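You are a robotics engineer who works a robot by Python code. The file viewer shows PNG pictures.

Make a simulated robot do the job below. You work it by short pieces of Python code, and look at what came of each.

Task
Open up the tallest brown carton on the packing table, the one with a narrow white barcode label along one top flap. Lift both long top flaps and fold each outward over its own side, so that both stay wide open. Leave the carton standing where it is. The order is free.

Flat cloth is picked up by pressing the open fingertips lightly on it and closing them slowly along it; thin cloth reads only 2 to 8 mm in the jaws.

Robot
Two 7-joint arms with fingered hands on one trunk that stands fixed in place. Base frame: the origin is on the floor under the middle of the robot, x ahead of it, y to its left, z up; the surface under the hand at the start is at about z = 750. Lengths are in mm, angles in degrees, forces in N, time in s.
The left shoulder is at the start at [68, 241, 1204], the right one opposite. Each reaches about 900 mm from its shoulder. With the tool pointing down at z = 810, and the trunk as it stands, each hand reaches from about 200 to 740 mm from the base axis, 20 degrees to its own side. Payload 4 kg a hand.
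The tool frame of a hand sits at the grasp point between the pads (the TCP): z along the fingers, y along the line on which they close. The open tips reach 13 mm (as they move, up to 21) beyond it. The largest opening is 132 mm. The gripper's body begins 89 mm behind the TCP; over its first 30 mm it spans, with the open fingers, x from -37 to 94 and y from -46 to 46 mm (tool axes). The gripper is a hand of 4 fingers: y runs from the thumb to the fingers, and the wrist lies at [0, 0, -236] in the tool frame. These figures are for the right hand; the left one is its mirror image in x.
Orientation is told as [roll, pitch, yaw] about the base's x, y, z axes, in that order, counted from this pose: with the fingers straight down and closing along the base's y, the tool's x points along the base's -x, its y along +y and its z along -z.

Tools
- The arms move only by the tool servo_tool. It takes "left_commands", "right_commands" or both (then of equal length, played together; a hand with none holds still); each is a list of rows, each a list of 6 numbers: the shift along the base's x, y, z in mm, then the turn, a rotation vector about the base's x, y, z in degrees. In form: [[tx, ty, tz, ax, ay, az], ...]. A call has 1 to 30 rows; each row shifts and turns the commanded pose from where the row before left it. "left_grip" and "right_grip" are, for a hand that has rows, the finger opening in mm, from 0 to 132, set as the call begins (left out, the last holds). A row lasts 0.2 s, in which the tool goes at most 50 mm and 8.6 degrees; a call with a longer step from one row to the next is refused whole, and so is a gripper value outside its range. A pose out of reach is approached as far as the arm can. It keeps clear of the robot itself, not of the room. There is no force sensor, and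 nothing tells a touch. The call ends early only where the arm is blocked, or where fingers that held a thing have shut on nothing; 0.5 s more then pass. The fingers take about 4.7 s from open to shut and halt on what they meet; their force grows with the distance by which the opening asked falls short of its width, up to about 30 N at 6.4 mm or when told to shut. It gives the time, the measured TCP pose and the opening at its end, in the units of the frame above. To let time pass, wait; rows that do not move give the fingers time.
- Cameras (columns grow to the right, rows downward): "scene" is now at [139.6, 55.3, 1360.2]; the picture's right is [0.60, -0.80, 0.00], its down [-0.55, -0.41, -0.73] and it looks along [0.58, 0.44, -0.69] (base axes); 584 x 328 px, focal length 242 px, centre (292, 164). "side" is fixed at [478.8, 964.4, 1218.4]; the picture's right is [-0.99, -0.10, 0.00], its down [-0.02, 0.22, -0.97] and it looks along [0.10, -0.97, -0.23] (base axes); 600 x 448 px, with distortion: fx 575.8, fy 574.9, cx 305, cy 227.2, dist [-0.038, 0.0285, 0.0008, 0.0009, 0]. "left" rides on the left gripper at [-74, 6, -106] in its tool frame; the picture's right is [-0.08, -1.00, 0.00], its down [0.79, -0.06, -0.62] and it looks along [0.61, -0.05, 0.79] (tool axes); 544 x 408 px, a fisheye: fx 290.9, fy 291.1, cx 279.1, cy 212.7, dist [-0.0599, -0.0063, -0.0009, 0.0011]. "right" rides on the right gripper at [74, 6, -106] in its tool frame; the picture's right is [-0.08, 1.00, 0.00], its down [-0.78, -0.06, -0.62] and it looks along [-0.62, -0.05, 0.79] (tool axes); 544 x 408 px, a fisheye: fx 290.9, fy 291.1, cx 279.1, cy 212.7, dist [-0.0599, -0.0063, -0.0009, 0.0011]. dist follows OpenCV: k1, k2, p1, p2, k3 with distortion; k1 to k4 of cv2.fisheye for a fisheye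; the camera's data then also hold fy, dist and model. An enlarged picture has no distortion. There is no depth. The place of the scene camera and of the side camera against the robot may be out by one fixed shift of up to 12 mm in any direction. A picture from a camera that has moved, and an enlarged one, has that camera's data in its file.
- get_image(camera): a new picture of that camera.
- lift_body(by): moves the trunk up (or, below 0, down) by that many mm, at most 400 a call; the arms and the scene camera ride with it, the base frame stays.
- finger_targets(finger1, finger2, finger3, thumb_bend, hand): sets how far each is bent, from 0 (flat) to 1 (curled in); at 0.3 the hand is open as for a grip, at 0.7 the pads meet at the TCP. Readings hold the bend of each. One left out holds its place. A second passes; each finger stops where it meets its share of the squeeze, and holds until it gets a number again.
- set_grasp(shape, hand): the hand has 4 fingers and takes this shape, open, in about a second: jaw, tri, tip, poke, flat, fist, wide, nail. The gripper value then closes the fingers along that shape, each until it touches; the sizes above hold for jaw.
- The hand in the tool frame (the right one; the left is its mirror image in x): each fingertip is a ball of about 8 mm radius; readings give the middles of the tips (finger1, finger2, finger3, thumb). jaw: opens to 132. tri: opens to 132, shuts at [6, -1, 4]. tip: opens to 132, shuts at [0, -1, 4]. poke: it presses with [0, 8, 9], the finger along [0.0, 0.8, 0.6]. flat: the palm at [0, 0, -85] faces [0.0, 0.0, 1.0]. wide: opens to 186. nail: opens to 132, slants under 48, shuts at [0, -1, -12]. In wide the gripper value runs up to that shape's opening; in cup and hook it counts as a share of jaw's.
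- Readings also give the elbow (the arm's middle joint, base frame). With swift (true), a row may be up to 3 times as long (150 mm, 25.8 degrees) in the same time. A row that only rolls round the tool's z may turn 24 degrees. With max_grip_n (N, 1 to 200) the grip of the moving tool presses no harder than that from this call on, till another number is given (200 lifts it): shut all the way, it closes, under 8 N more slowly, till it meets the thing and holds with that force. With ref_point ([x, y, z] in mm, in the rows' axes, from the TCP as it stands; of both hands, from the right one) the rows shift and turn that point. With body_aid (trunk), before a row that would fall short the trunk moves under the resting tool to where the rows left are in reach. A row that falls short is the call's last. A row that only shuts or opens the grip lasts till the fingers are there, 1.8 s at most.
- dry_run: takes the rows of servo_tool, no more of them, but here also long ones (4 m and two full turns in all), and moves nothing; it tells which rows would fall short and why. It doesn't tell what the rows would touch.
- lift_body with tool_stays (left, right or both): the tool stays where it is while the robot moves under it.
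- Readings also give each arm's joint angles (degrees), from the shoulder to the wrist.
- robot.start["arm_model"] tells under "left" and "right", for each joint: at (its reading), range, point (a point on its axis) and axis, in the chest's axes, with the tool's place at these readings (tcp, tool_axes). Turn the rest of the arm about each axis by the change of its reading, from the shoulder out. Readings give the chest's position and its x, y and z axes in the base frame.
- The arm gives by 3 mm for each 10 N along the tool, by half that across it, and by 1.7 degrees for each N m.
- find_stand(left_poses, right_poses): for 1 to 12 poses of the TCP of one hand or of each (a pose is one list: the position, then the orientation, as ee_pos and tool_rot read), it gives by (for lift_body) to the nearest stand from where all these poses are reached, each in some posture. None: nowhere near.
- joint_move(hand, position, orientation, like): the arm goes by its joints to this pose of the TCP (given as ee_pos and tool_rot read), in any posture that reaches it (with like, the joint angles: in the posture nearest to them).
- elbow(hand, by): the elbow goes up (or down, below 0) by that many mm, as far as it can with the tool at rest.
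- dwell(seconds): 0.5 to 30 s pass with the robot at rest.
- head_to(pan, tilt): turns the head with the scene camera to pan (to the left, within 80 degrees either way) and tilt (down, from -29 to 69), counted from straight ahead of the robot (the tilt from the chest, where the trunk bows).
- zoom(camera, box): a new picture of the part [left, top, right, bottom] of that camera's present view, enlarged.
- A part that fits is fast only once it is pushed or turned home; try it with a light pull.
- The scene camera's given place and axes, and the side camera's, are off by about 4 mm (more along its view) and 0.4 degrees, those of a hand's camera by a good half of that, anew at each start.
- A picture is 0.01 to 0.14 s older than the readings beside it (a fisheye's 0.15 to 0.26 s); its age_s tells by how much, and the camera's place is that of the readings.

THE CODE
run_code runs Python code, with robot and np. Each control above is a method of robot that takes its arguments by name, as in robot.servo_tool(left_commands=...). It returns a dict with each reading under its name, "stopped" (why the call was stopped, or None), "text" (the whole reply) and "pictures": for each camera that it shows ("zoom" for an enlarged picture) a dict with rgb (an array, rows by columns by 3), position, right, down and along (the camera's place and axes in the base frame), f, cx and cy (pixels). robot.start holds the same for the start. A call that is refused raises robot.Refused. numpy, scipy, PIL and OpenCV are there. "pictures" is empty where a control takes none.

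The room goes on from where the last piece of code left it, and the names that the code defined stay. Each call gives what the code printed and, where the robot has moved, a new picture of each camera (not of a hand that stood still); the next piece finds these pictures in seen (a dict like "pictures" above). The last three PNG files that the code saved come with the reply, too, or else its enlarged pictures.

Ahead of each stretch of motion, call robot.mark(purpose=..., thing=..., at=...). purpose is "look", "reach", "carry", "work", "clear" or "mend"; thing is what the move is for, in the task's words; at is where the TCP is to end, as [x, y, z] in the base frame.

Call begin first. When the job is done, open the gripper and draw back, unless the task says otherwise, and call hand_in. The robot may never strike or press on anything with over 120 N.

Request:
begin()

```text
The code runs in /workdir/runs/start0.
time: 0.0
left_ee_pos: [360.3, 384.6, 1133.8]
left_tool_rot: [-0.1, -0.1, 0.0]
left_gripper_width: 131.7
left_shape: jaw
left_bend: [0.3, 0.3, 0.3, 0.3]
left_fingertips: [[-23.1, 73.7, 5.1], [-0.7, 74.3, 4.2], [22.6, 73.4, 4.5], [0.4, -75.2, 3.1]]
left_joint angles: [166.7, -16.9, -42.4, 123.7, 28.6, -57.7, 34.3]
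left_elbow: [189.2, 162.8, 1518.0]
right_ee_pos: [506.3, 97.7, 1107.8]
right_tool_rot: [0.0, 0.0, 0.0]
right_gripper_width: 131.8
right_shape: jaw
right_bend: [0.3, 0.3, 0.3, 0.3]
right_fingertips: [[22.8, 74.2, 5.2], [0.0, 74.4, 5.3], [-23.5, 74.0, 4.6], [0.4, -74.4, 3.4]]
right_joint angles: [136.6, -10.5, 53.1, 71.7, -32.8, -72.2, -32.4]
right_elbow: [328.5, -154.1, 1414.0]
trunk travel left (down, up): [-217.0, 134.0]
chest position: [48.9, -0.7, 1204.5]
chest axes: [[0.9975, -0.0002, -0.0702], [0.0002, 1.0, 0.0], [0.0702, 0.0, 0.9975]]
head pan, tilt: [36.9, 43.4]
at 0 s; pictures: scene, right, left, side
```

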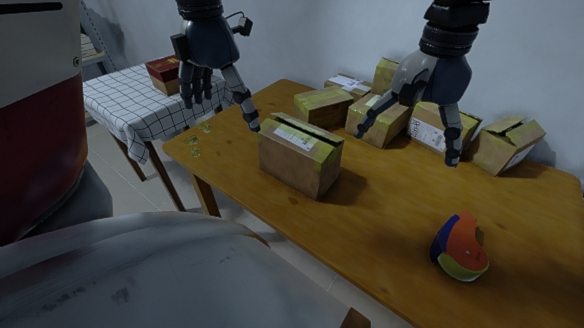

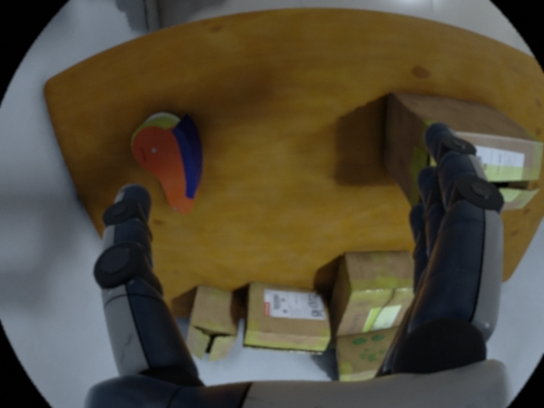

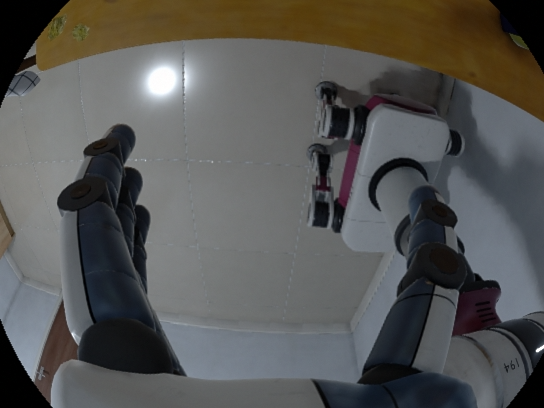

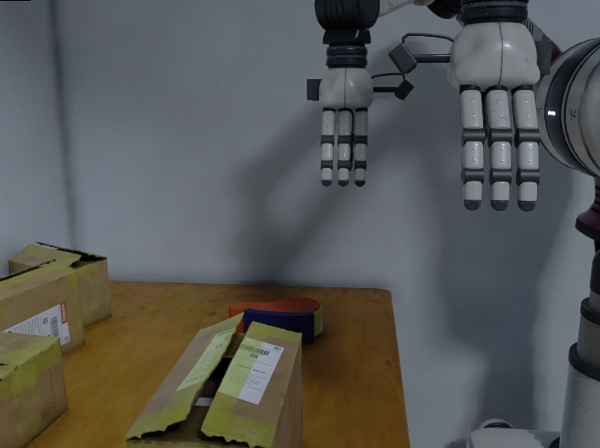

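```python
from PIL import Image
print(robot.start.keys())
for k,v in robot.start['pictures'].items():
    print(k,{a:b for a,b in v.items() if a!='rgb'})
z1=robot.zoom(camera='scene',box=[240,95,360,215])
z2=robot.zoom(camera='side',box=[110,290,320,448])
z3=robot.zoom(camera='right',box=[370,70,544,244])
for z in (z1,z2,z3):
    print({a:(b if a!='rgb' else b.shape) for a,b in z['pictures']['zoom'].items()})
print(robot.start['arm_model'])
```

```text
dict_keys(['stopped', 'text', 'time', 'left_ee_pos', 'left_tool_rot', 'left_gripper_width', 'left_shape', 'left_bend', 'left_fingertips', 'left_joint angles', 'left_elbow', 'right_ee_pos', 'right_tool_rot', 'right_gripper_width', 'right_shape', 'right_bend', 'right_fingertips', 'right_joint angles', 'right_elbow', 'trunk travel left (down, up)', 'chest position', 'chest axes', 'head pan, tilt', 'pictures', 'arm_model'])
scene {'position': array([ 139.6,   55.3, 1360.2]), 'right': array([ 0.5999, -0.8001,  0.    ]), 'down': array([-0.5499, -0.4123, -0.7264]), 'along': array([ 0.5812,  0.4358, -0.6873]), 'f': 242.0, 'cx': 292.0, 'cy': 164.0, 'age_s': 0.017}
right {'position': array([ 431. ,  102.6, 1211.8]), 'right': array([0.0775, 0.997 , 0.0012]), 'down': array([ 0.7847, -0.0618,  0.6169]), 'along': array([ 0.6151, -0.0469, -0.7871]), 'f': 290.9, 'cx': 279.1, 'cy': 212.7, 'fy': 291.1, 'dist': array([-0.0599, -0.0063, -0.0009,  0.0011]), 'model': 'fisheye', 'age_s': 0.167}
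left {'position': array([ 433.6,  391. , 1239.3]), 'right': array([ 7.520e-02, -9.971e-01,  7.000e-04]), 'down': array([-0.785 , -0.0588,  0.6169]), 'along': array([-0.615 , -0.0469, -0.7871]), 'f': 290.9, 'cx': 279.1, 'cy': 212.7, 'fy': 291.1, 'dist': array([-0.0599, -0.0063, -0.0009,  0.0011]), 'model': 'fisheye', 'age_s': 0.176}
side {'position': array([ 478.8,  964.4, 1218.4]), 'right': array([-0.9947, -0.1031,  0.    ]), 'down': array([-0.0232,  0.2242, -0.9743]), 'along': array([ 0.1004, -0.9691, -0.2254]), 'f': 575.8, 'cx': 305.0, 'cy': 227.2, 'fy': 574.9, 'dist': array([-0.038 ,  0.0285,  0.0008,  0.0009,  0.    ]), 'model': 'radial', 'age_s': 0.049}
{'position': array([ 139.6,   55.3, 1360.2]), 'right': array([ 0.5999, -0.8001,  0.    ]), 'down': array([-0.5499, -0.4123, -0.7264]), 'along': array([ 0.5812,  0.4358, -0.6873]), 'f': 661.5, 'cx': 270.1, 'cy': 188.6, 'age_s': 0.017, 'rgb': (328, 584, 3)}
{'position': array([ 478.8,  964.4, 1218.4]), 'right': array([-0.9947, -0.1031,  0.    ]), 'down': array([-0.0232,  0.2242, -0.9743]), 'along': array([ 0.1004, -0.9691, -0.2254]), 'f': 1608.2, 'cx': 553.8, 'cy': -175.8, 'age_s': 0.049, 'rgb': (447, 600, 3)}
{'position': array([ 431. ,  102.6, 1211.8]), 'right': array([0.0775, 0.997 , 0.0012]), 'down': array([ 0.7847, -0.0618,  0.6169]), 'along': array([ 0.6151, -0.0469, -0.7871]), 'f': 234.6, 'cx': 40.7, 'cy': 502.9, 'age_s': 0.167, 'rgb': (544, 544, 3)}
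{'left': {'at': [166.74, -16.86, -42.42, 123.69, 28.63, -57.72, 34.32], 'range': [[-66.0, 170.0], [-23.0, 147.0], [-147.0, 147.0], [2.0, 144.0], [-164.0, 164.0], [-115.0, 115.0], [-172.0, 172.0]], 'point': [[20.0, 170.2, 0.0], [20.0, 241.2, 0.0], [42.6, 211.3, 95.9], [118.6, 161.3, 320.3], [189.1, 235.6, 293.7], [299.7, 386.0, 186.2], [303.5, 386.0, 131.3]], 'axis': [[0.0, -1.0, 0.0], [-0.9733, 0.0, 0.2294], [-0.2195, 0.2901, -0.9315], [-0.6075, 0.7065, 0.3632], [-0.5134, -0.6981, 0.4991], [0.8236, -0.5642, 0.0582], [-0.0705, 0.0, 0.9975]], 'slides': [False, False, False, False, False, False, False], 'tcp': [316.3, 386.0, -49.6], 'tool_axes': [[-0.9975, 0.0004, -0.0705], [0.0004, 1.0, 0.0], [0.0705, 0.0, -0.9975]]}, 'right': {'at': [136.58, -10.48, 53.1, 71.74, -32.76, -72.2, -32.42], 'range': [[-66.0, 170.0], [-23.0, 147.0], [-147.0, 147.0], [2.0, 144.0], [-164.0, 164.0], [-115.0, 115.0], [-172.0, 172.0]], 'point': [[20.0, -170.2, 0.0], [20.0, -241.2, 0.0], [89.6, -222.5, 73.5], [262.2, -154.8, 229.4], [332.3, -75.6, 227.7], [446.7, 97.6, 169.9], [450.6, 97.6, 115.1]], 'axis': [[0.0, -1.0, 0.0], [0.7264, 0.0, -0.6873], [0.6758, 0.1819, 0.7143], [-0.656, 0.5903, 0.4703], [0.5309, 0.8038, -0.2684], [0.8419, -0.5363, 0.0594], [0.0707, 0.0006, -0.9975]], 'slides': [False, False, False, False, False, False, False], 'tcp': [463.4, 97.7, -65.8], 'tool_axes': [[-0.9975, 0.0003, -0.0707], [0.0002, 1.0, 0.0006], [0.0707, 0.0006, -0.9975]]}}
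at 0 s; pictures: 002_zoom.png, 003_zoom.png, 004_zoom.png
```

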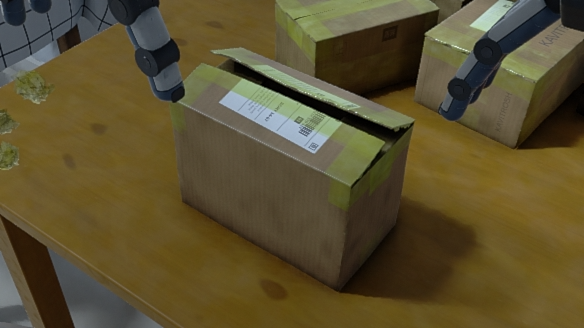

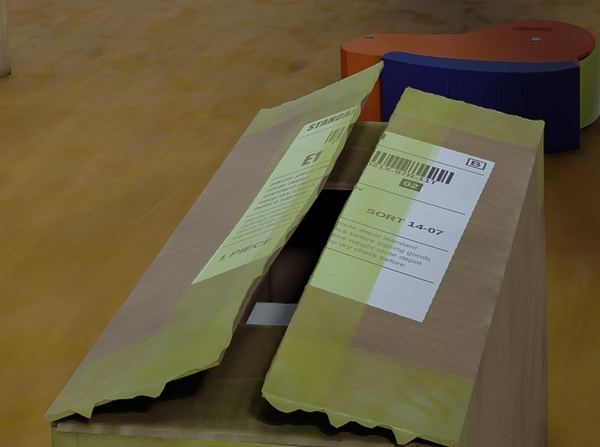

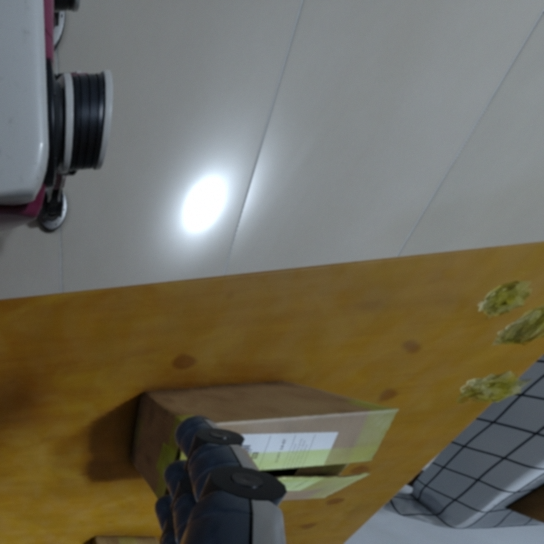

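```python
z4=robot.zoom(camera='scene',box=[280,40,440,160])
z5=robot.zoom(camera='scene',box=[390,80,560,190])
z6=robot.zoom(camera='side',box=[0,220,230,448])
```

```text
at 0 s; pictures: 005_zoom.png, 006_zoom.png, 007_zoom.png
```

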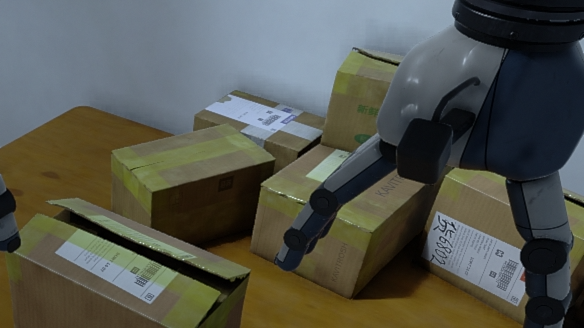

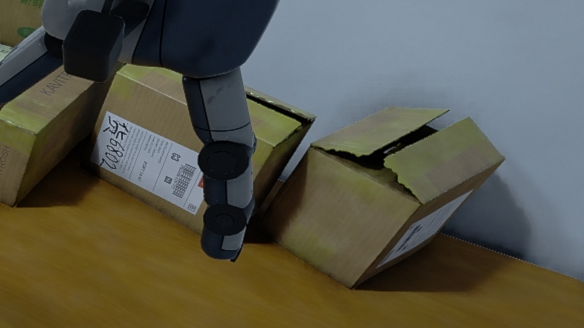

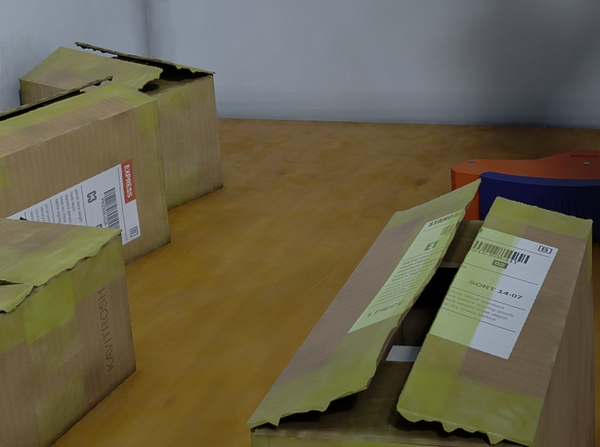

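```python
import cv2
def ray(cam,u,v):
    f=cam['f'];fy=cam.get('fy',f)
    m=cam.get('model')
    if m=='fisheye':
        K=np.array([[f,0,cam['cx']],[0,fy,cam['cy']],[0,0,1]])
        x,y=cv2.fisheye.undistortPoints(np.array([[[u,v]]],float),K,np.array(cam['dist'],float))[0,0]
    elif m=='radial':
        K=np.array([[f,0,cam['cx']],[0,fy,cam['cy']],[0,0,1]])
        x,y=cv2.undistortPoints(np.array([[[u,v]]],float),K,np.array(cam['dist'],float))[0,0]
    else:
        x=(u-cam['cx'])/f;y=(v-cam['cy'])/fy
    d=x*np.array(cam['right'])+y*np.array(cam['down'])+np.array(cam['along'])
    return np.array(cam['position'],float),d/np.linalg.norm(d)
def proj(cam,P):
    P=np.atleast_2d(np.array(P,float))-np.array(cam['position'])
    X=np.stack([P@cam['right'],P@cam['down'],P@cam['along']],1)
    f=cam['f'];fy=cam.get('fy',f);m=cam.get('model')
    K=np.array([[f,0,cam['cx']],[0,fy,cam['cy']],[0,0,1]])
    if m=='fisheye':
        return cv2.fisheye.projectPoints(X[None],np.zeros(3),np.zeros(3),K,np.array(cam['dist'],float))[0][0]
    if m=='radial':
        return cv2.projectPoints(X,np.zeros(3),np.zeros(3),K,np.array(cam['dist'],float))[0][:,0]
    return np.stack([X[:,0]/X[:,2]*f+cam['cx'],X[:,1]/X[:,2]*fy+cam['cy']],1)
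def onz(cam,u,v,z):
    o,d=ray(cam,u,v);return o+d*(z-o[2])/d[2]
def tri(*obs):
    A=np.zeros((3,3));b=np.zeros(3);rs=[]
    for cam,u,v in obs:
        o,d=ray(cam,u,v);M=np.eye(3)-np.outer(d,d);A+=M;b+=M@o;rs.append((o,M))
    p=np.linalg.solve(A,b)
    return p.round(1),[round(float(np.linalg.norm(M@(p-o))),1) for o,M in rs]
def Z(cam,box): return robot.zoom(camera=cam,box=box)['pictures']['zoom']
def save(c,name,s=2,gamma=0.7):
    a=(255*(c['rgb']/255.)**gamma).astype(np.uint8)
    Image.fromarray(a).resize((a.shape[1]*s,a.shape[0]*s),Image.BICUBIC).save(name)
sA=Z('scene',[245,105,355,167]); sB=Z('scene',[245,145,355,207]); dA=Z('side',[110,290,320,448])
save(sA,'a.png');save(sB,'b.png');save(dA,'c.png')
```

```text
at 0 s; pictures: a.png, b.png, c.png
```

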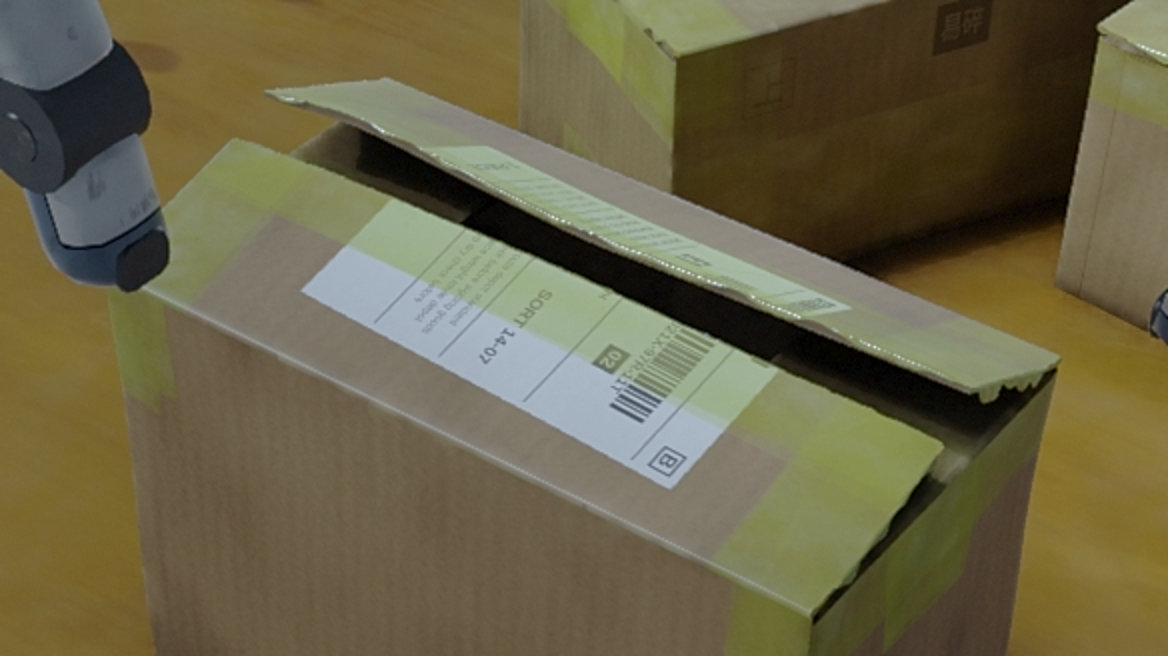

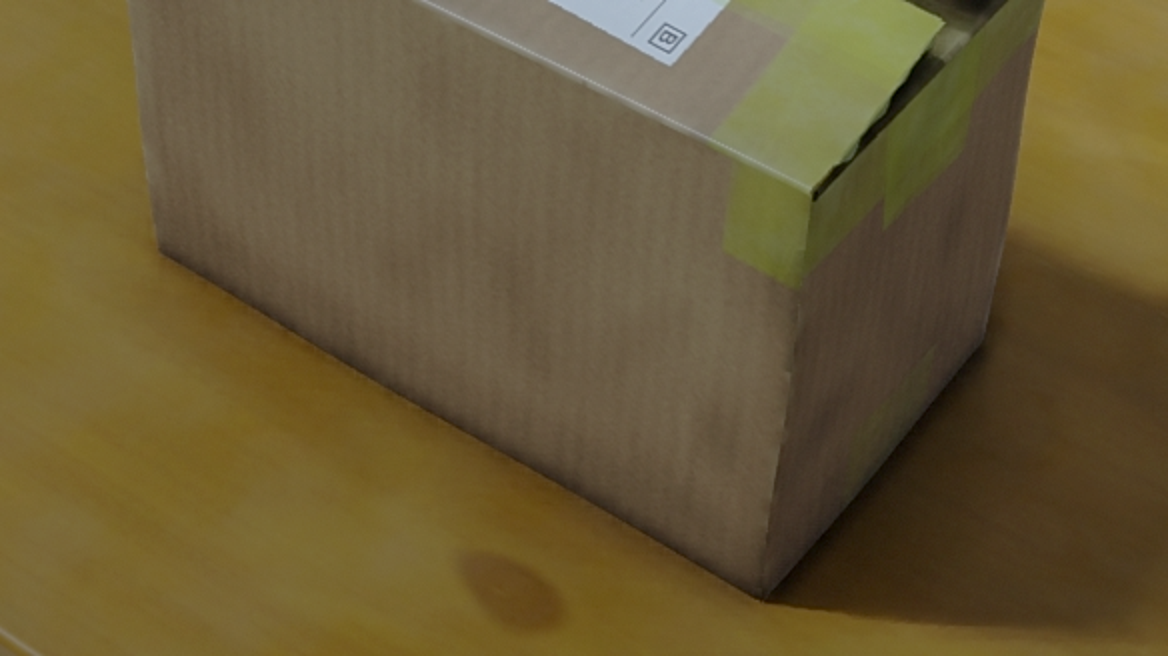

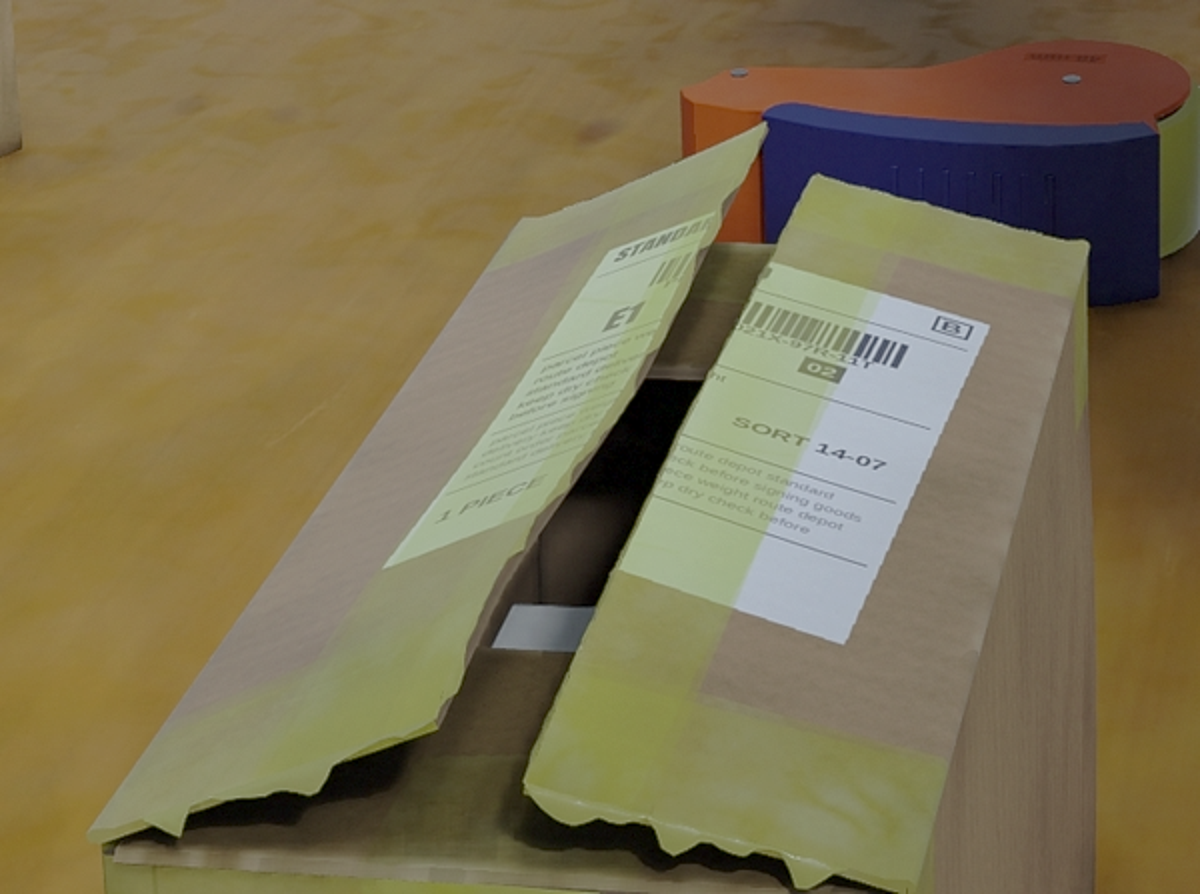

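```python
def T(a,b): return tri((sA,a[0]/2,a[1]/2),(dA,b[0]/2,b[1]/2))
pts={
'near hinge R':((813,612),(1088,242)),
'near tip R':((942,444),(817,175)),
'near tip L':((236,139),(526,786)),
'far hinge R':((1060,358),(522,219)),
'far tip R':((975,391),(767,122)),
'far tip L':((266,92),(438,724)),
'far hinge L':((388,78),(88,835)),
'label a':((672,489),(990,324)),
'label b':((302,291),(845,644)),
'label c':((488,146),(384,568)),
'inner R edge':((775,358),(690,378)),
}
for k,(a,b) in pts.items(): print(k,T(a,b))
for n,(u,v) in {'bl':(160,250),'br':(764,598),'brf':(986,338)}.items(): print(n,onz(sB,u/2,v/2,750).round(1))
c4=z4['pictures']['zoom'];c5=z5['pictures']['zoom'];c6=z6['pictures']['zoom']
def height(c,b,t):
    p=onz(c,*b,750);o,d=ray(c,*t);s=((p-o)[:2]@d[:2])/(d[:2]@d[:2]);return p.round(0),(o+s*d).round(0)
print(height(c4,(352,298),(372,233)))
print(height(c4,(252,250),(262,184)))
print(height(c5,(353,288),(422,204)))
print(height(c6,(135,371),(121,231)),height(c6,(170,242),(157,100)),height(c6,(222,187),(213,73)))
rA=Z('right',[370,80,480,220]);rB=Z('right',[450,100,544,230]);rC=Z('right',[310,230,430,400])
save(rA,'a.png');save(rB,'b.png');save(rC,'c.png')
```

```text
near hinge R (array([557.8, 273.8, 919.4]), [4.0, 4.0])
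near tip R (array([620.5, 273.9, 933. ]), [3.3, 3.3])
near tip L (array([620.8, 519.2, 930.5]), [4.4, 4.4])
far hinge R (array([690.9, 273.7, 918.5]), [2.8, 2.8])
far tip R (array([632.1, 271.9, 944.6]), [2.9, 2.9])
far tip L (array([634.9, 518.4, 940.1]), [4.4, 4.4])
far hinge L (array([693.9, 518.7, 916.3]), [4.0, 4.0])
label a (array([573.2, 326.7, 922.5]), [3.8, 3.8])
label b (array([580.7, 460. , 923.3]), [4.3, 4.3])
label c (array([664.4, 455.6, 930.6]), [3.7, 3.7])
inner R edge (array([639. , 338.5, 915.6]), [7.7, 7.7])
bl [567. 520. 750.]
br [565.2 275.9 750. ]
brf [699.1 275.2 750. ]
(array([936., 211., 750.]), array([935., 213., 861.]))
(array([954., 381., 750.]), array([953., 384., 866.]))
(array([1029., -162.,  750.]), array([1029., -161.,  877.]))
(array([921., 220., 750.]), array([921., 219., 868.])) (array([1007.,  -10.,  750.]), array([1007.,  -11.,  897.])) (array([1018., -155.,  750.]), array([1018., -155.,  882.]))
at 0 s; pictures: a.png, b.png, c.png
```

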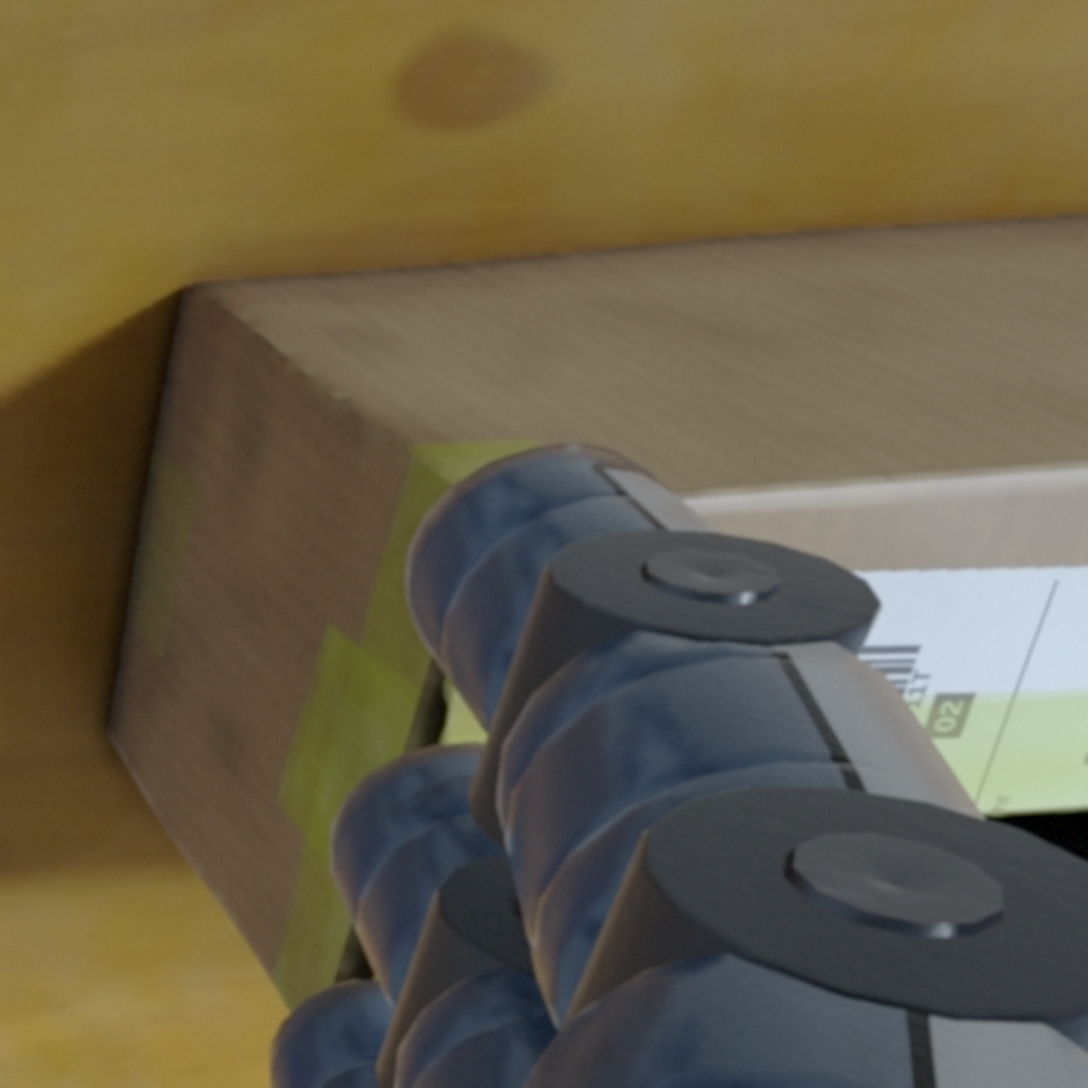

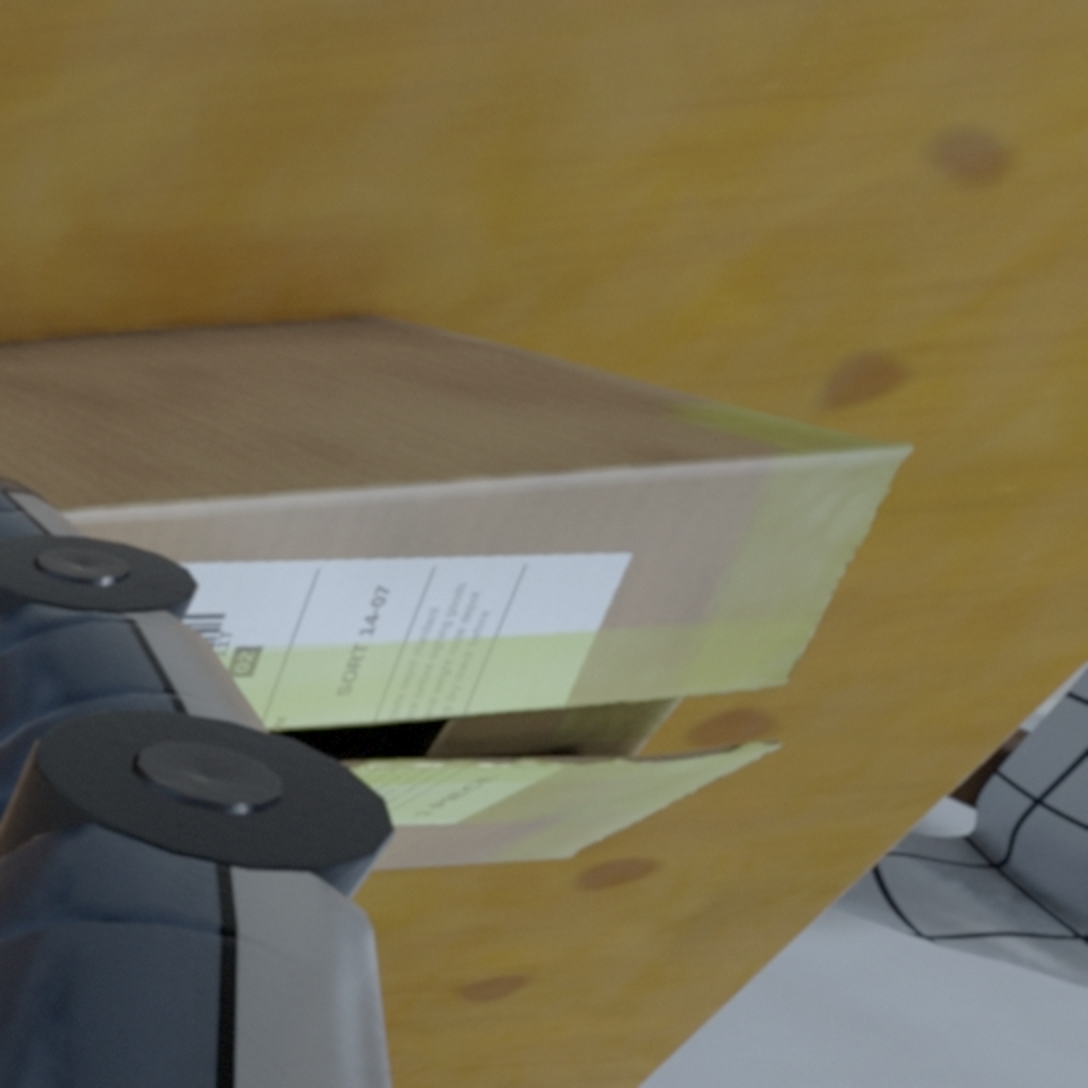

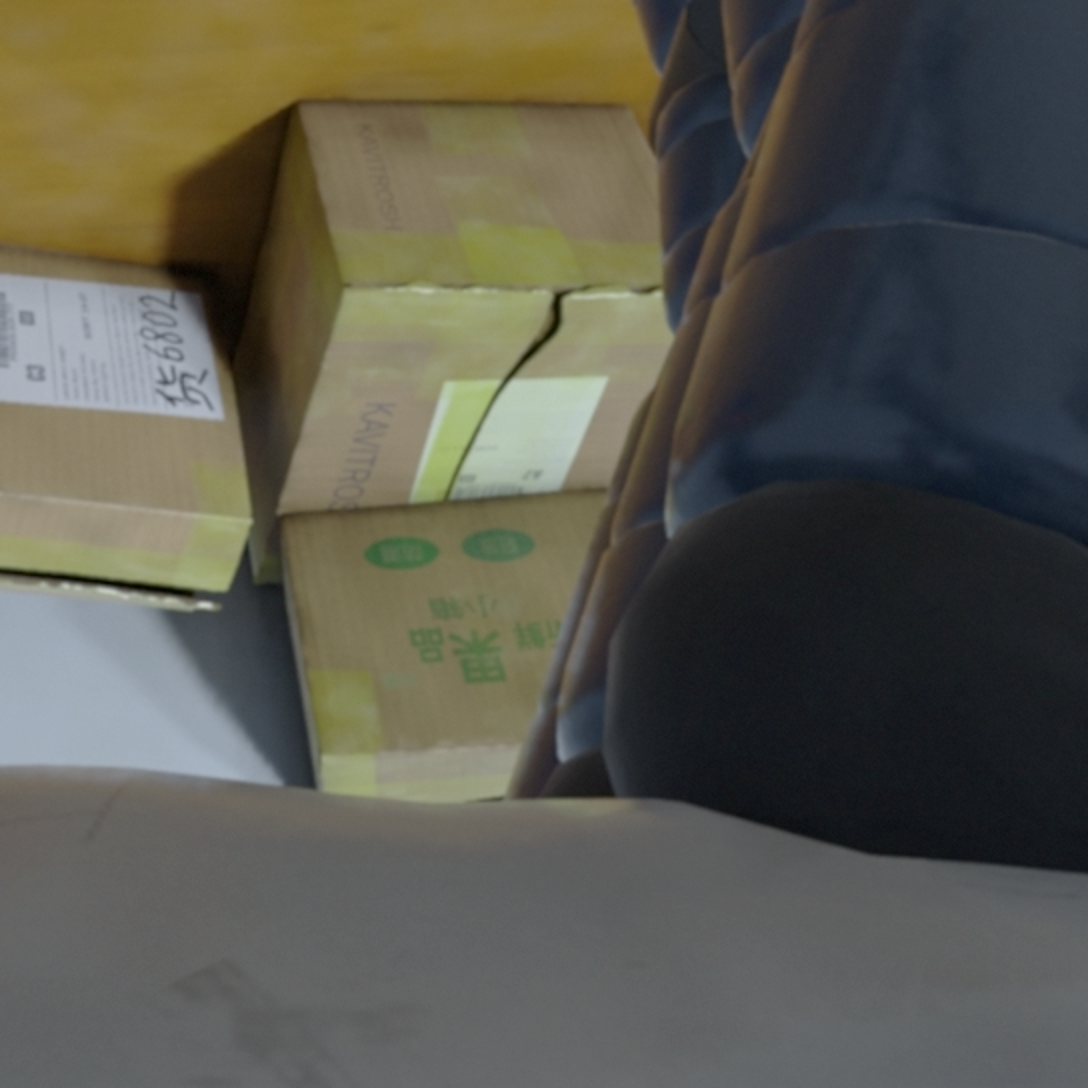

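```python
from scipy.spatial.transform import Rotation as Rot
for k,r in {'near tip L':(787,684),'far tip L':(778,745),'far hinge L':(572,856),'label b':(632,553)}.items():
    a,b=pts[k]
    print(k,tri((sA,a[0]/2,a[1]/2),(dA,b[0]/2,b[1]/2),(rB,r[0]/2,r[1]/2)),tri((dA,b[0]/2,b[1]/2),(rB,r[0]/2,r[1]/2)))
print(onz(rB,912/2,446/2,918),onz(rA,187/2,288/2,750),onz(rA,108/2,735/2,750),onz(rB,368/2,316/2,750))
def Rp(p):
    p=np.radians(p);return np.array([[0,1,0],[np.cos(p),0,np.sin(p)],[np.sin(p),0,-np.cos(p)]]).T
R0=np.diag([-1.,1,-1])
def Rread(r): return Rot.from_euler('xyz',r,degrees=True).as_matrix()@R0
def step(p0,Ra,p1,Rb): return list(np.array(p1,float)-p0)+list(Rot.from_matrix(Rb@Ra.T).as_rotvec(degrees=True))
p0=np.array(robot.start['left_ee_pos'])
way=[(p0,R0),([624,396,1004],Rp(25)),([675,396,950],Rp(25)),([720,396,1000],Rp(25)),([775,396,920],Rp(25)),([700,396,1020],Rp(10)),([595,396,925],Rp(-12)),([530,396,990],Rp(-12)),([470,396,910],Rp(-12))]
rows=[step(np.array(a[0],float),a[1],b[0],b[1]) for a,b in zip(way,way[1:])]
print(robot.dry_run(left_commands=rows)['text'])
h1=Z('side',[290,110,560,230]);h2=Z('scene',[340,60,480,180]);h3=Z('scene',[170,50,280,145])
def tips(r,h): 
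    return np.array(r[h+'_ee_pos'])+np.array(r[h+'_fingertips'])@Rread(r[h+'_tool_rot']).T
def over(c,name,P=(),balls=(),lines=(),s=2,gamma=0.6):
    a=(255*(c['rgb']/255.)**gamma).astype(np.uint8)
    a=cv2.resize(a,None,fx=s,fy=s,interpolation=cv2.INTER_CUBIC)
    for p in P:
        u=proj(c,p)[0]*s;cv2.circle(a,(int(u[0]),int(u[1])),3,(255,0,0),-1)
    for p in balls:
        u=proj(c,p)[0]*s;d=(np.array(p)-c['position'])@c['along']
        if d>0 and abs(u).max()<5000: cv2.circle(a,(int(u[0]),int(u[1])),int(8*c['f']*s/d),(255,0,0),1)
    for p,q in lines:
        u=proj(c,np.linspace(p,q,12))*s;cv2.polylines(a,[u.astype(np.int32)],False,(0,255,255),1)
    Image.fromarray(a).save(name)
B=list(tips(robot.start,'left'))+list(tips(robot.start,'right'))
over(h1,'a.png',balls=B);over(h2,'b.png',balls=B);over(h3,'c.png',balls=B)
```

```text
near tip L (array([616.6, 522.4, 933.2]), [8.2, 3.3, 7.0]) (array([613.4, 529.4, 933. ]), [1.4, 1.4])
far tip L (array([630.8, 521.5, 942.5]), [8.0, 3.3, 6.6]) (array([627.7, 528.1, 942.2]), [1.1, 1.1])
far hinge L (array([688.8, 522.5, 919.2]), [8.6, 2.9, 7.5]) (array([685.3, 529.2, 919.4]), [1.4, 1.4])
label b (array([576.8, 462.6, 925.4]), [7.7, 3.2, 6.7]) (array([574. , 468.8, 924.6]), [2.0, 2.0])
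[550.26242363 529.21236231 918.        ] [550.43612129 279.96021486 750.        ] [684.1171035 279.7940404 750.       ] [550.55238565 523.10504801 750.        ]
every row is in reach
left fingertips at the last pose, as now bent (base frame): [[541.0, 374.0, 890.0], [541.0, 397.0, 890.0], [541.0, 420.0, 890.0], [395.0, 397.0, 922.0]]
at 0 s; pictures: scene, side, a.png, b.png, c.png
```

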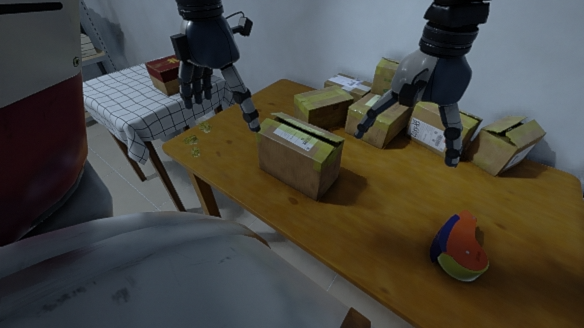

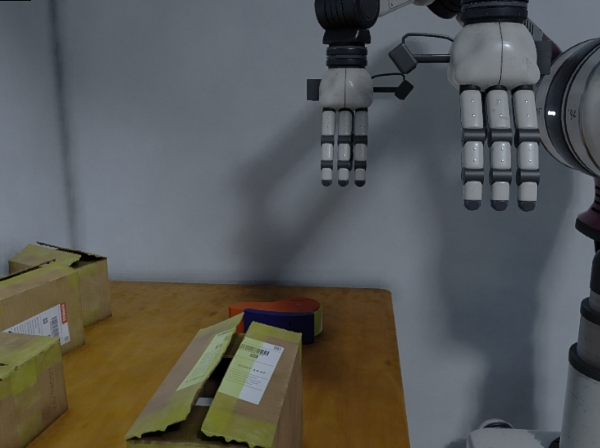

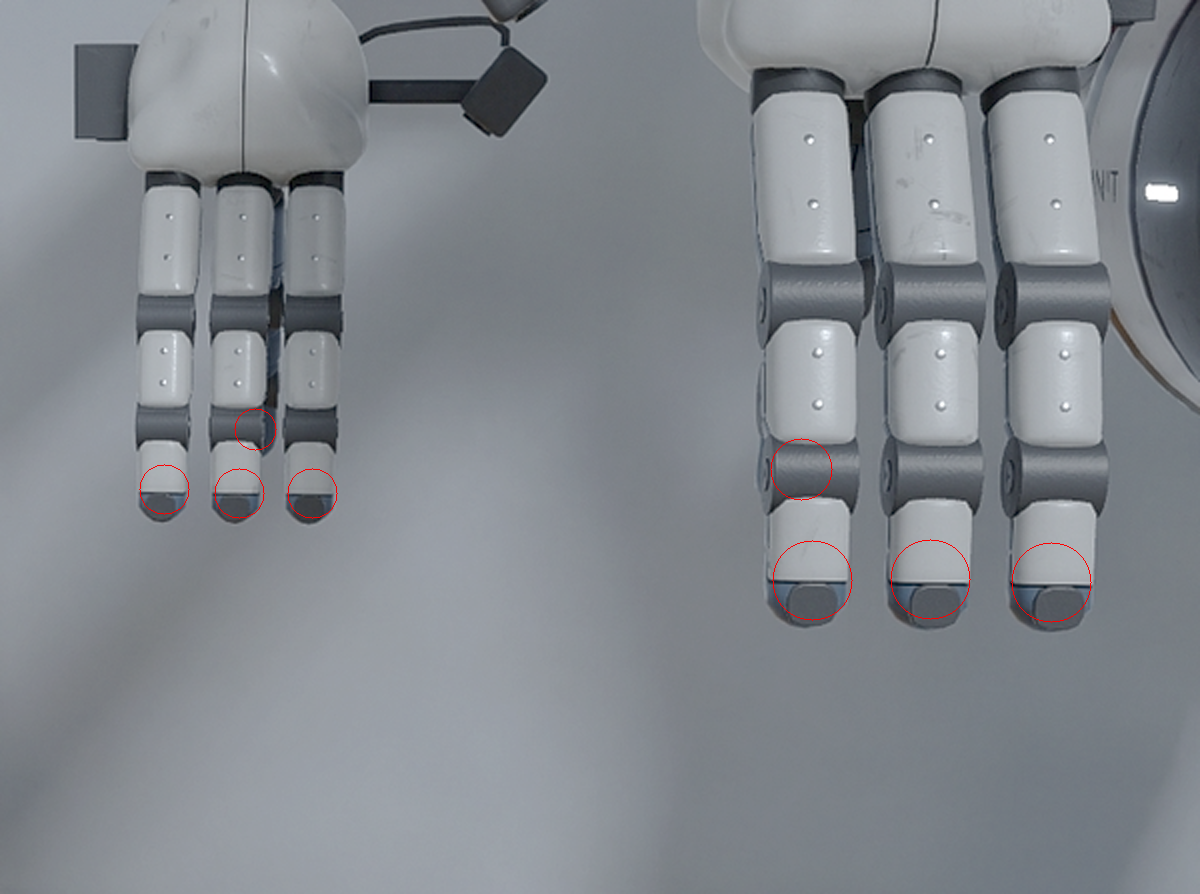

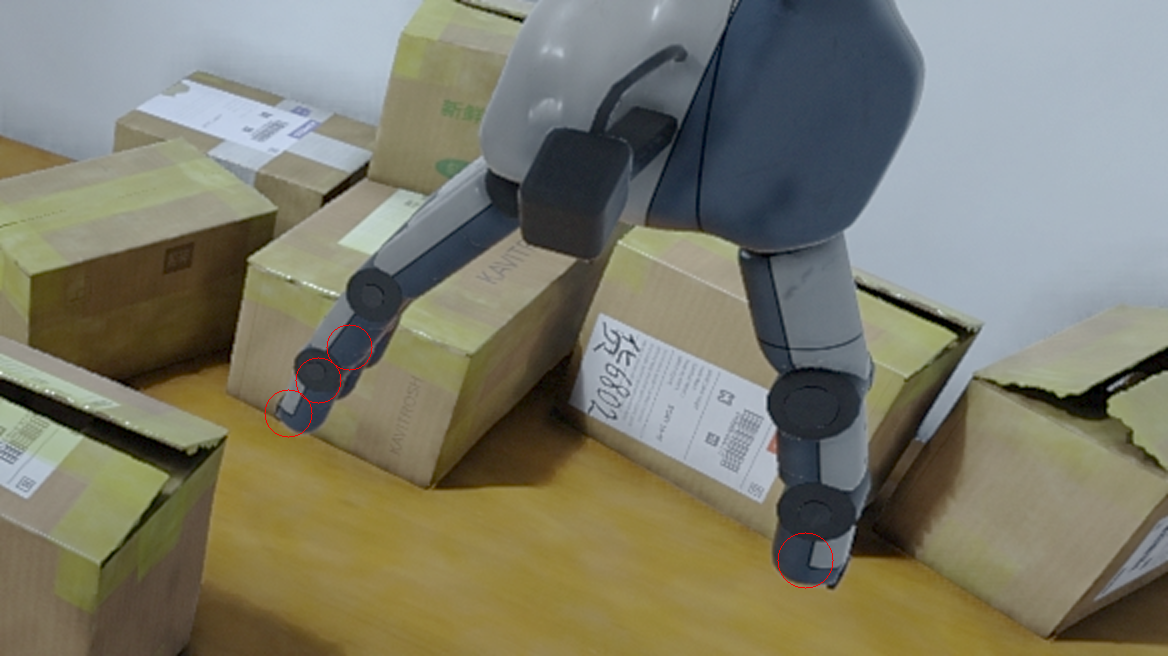

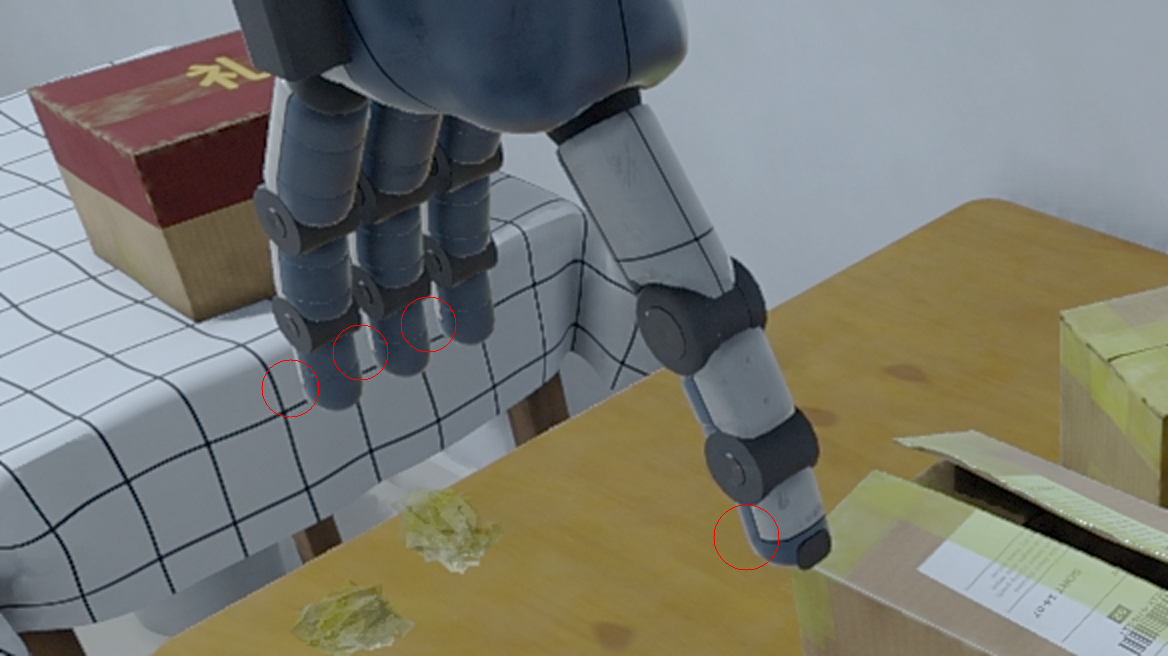

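```python
cmd={'p':np.array(robot.start['left_ee_pos']),'R':R0.copy()}
def play(poses,grip=None):
    rows=[];p,R=cmd['p'],cmd['R']
    for q,S in poses:
        rows.append([float(x) for x in step(p,R,q,S)]);p,R=np.array(q,float),S
    kw={} if grip is None else {'left_grip':grip}
    r=robot.servo_tool(left_commands=rows,**kw)
    cmd['p'],cmd['R']=p,R
    print('stopped',r['stopped'],'t',r['time'],'cmd',p.round(1),'pos',r['left_ee_pos'],r['left_tool_rot'],'w',r['left_gripper_width'],r['left_bend'],r['left_fingertips'],r['left_joint angles'])
    print(tips(r,'left').round(1))
    return r
def ease(n,a=0.25):
    t=(np.arange(n)+0.5)/n;v=np.minimum(1,np.minimum(t,1-t)/a);return np.cumsum(v)/v.sum()
def line(q,S,n):
    p,R=cmd['p'],cmd['R'];rv=Rot.from_matrix(S@R.T).as_rotvec()
    return [(p+(np.array(q)-p)*s,Rot.from_rotvec(rv*s).as_matrix()@R) for s in ease(n)]
goal=[616,405,998]
robot.mark(purpose='reach',thing='far long top flap of the tallest carton',at=goal)
r=play(line(goal,Rp(25),15),grip=70)
d1=Z('side',[90,200,350,448]);s1=Z('scene',[240,70,370,180])
over(d1,'a.png',balls=tips(r,'left'));over(s1,'b.png')
```

```text
stopped None t 3.5 cmd [616. 405. 998.] pos [617.5, 406.8, 998.5] [24.9, 0.1, -90.1] w 69.2 [0.49, 0.49, 0.49, 0.49] [[-24.0, 42.0, 4.5], [0.1, 42.7, 5.0], [23.6, 42.9, 5.0], [0.5, -44.0, 3.6]] [144.7, 18.6, -10.6, 98.1, 5.6, -16.3, -26.7]
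[[ 657.4  382.7 1012.1]
 [ 658.3  406.8 1011.9]
 [ 658.6  430.3 1012.1]
 [ 579.1  407.4  976.7]]
at 4 s; pictures: scene, left, side, a.png, b.png
```

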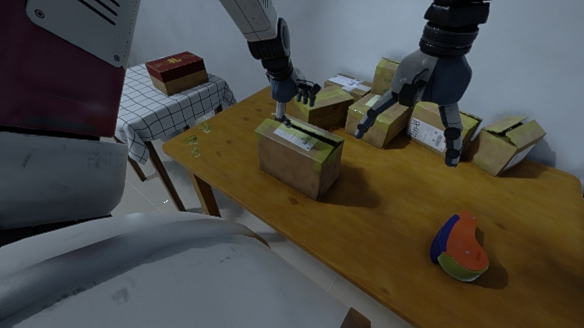

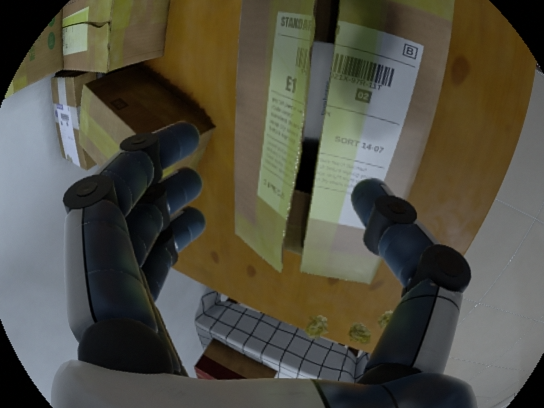

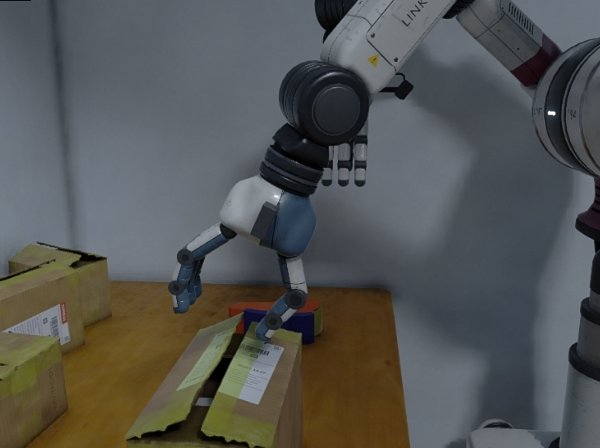

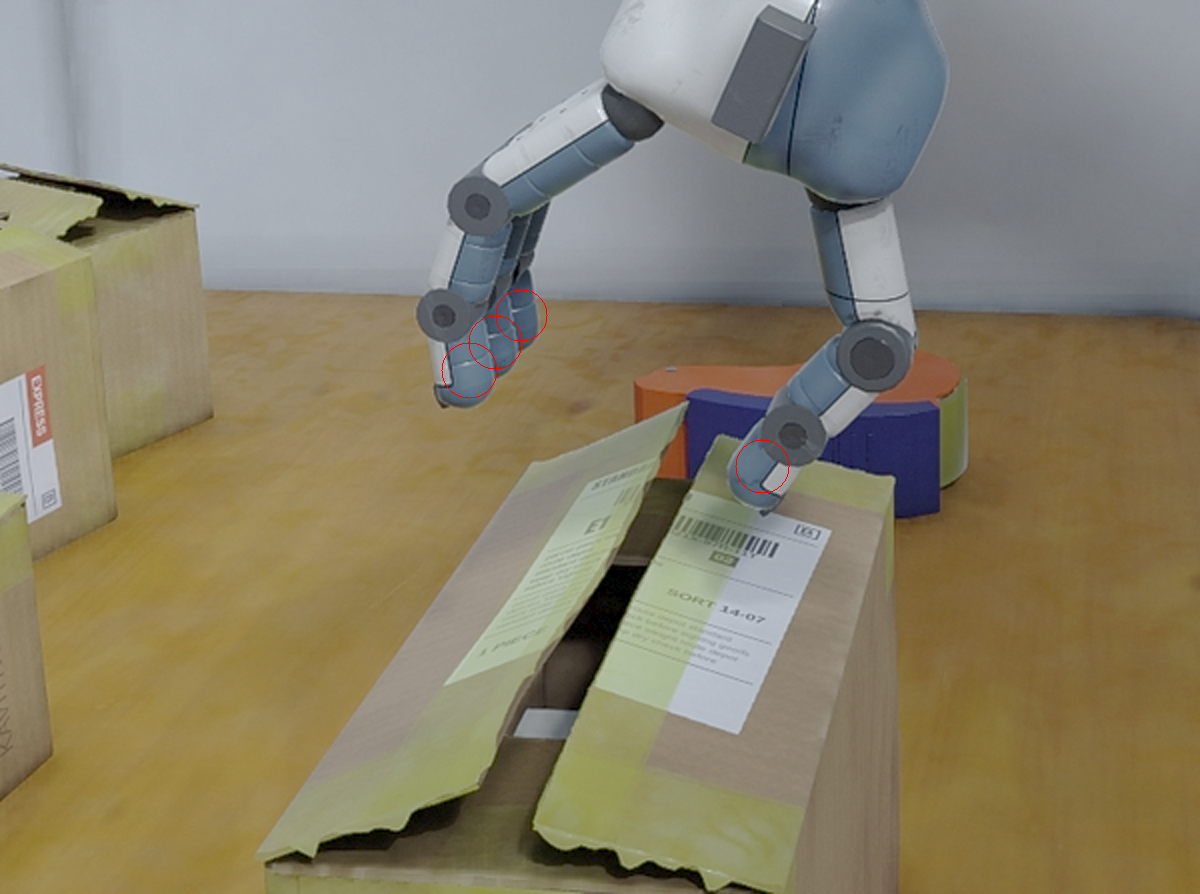

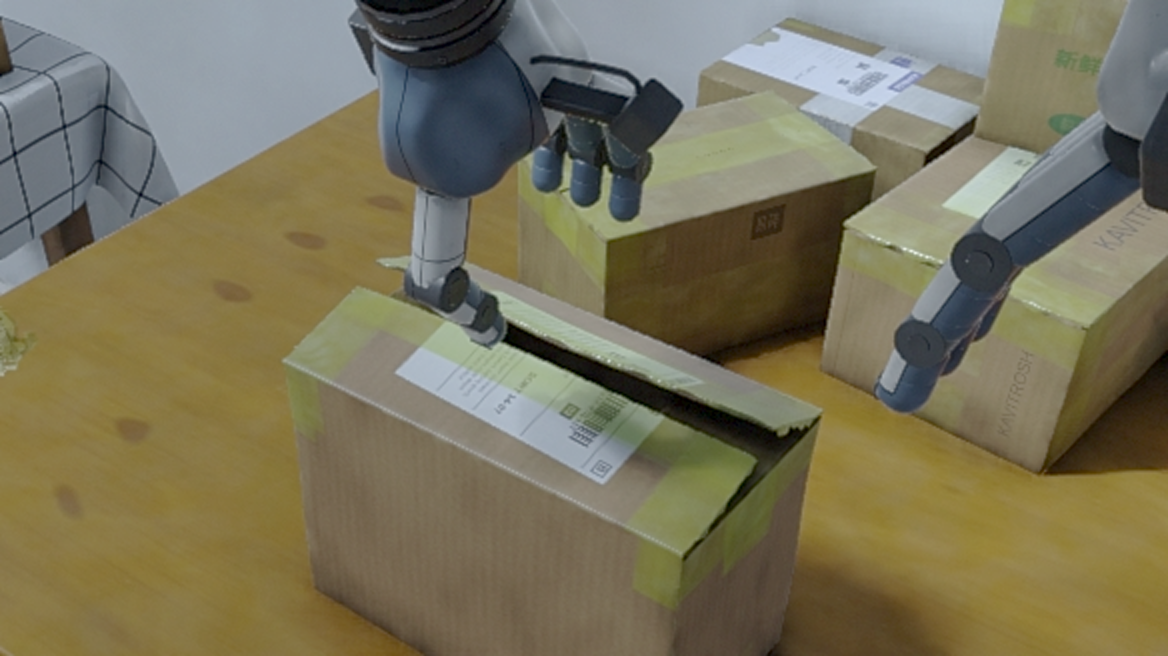

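```python
l1=Z('left',[215,0,455,300]);d2=Z('side',[170,300,310,410])
over(l1,'a.png',balls=tips(r,'left'));over(d2,'b.png',balls=tips(r,'left'))
print({a:b for a,b in l1.items() if a!='rgb'})
```

```text
{'position': array([ 577.7,  332.9, 1095.7]), 'right': array([-0.9047, -0.0757, -0.4193]), 'down': array([-0.3139,  0.7839,  0.5356]), 'along': array([ 0.2882,  0.6162, -0.733 ]), 'f': 335.6, 'cx': 147.7, 'cy': 419.2, 'age_s': 0.196}
at 4 s; pictures: a.png, b.png
```

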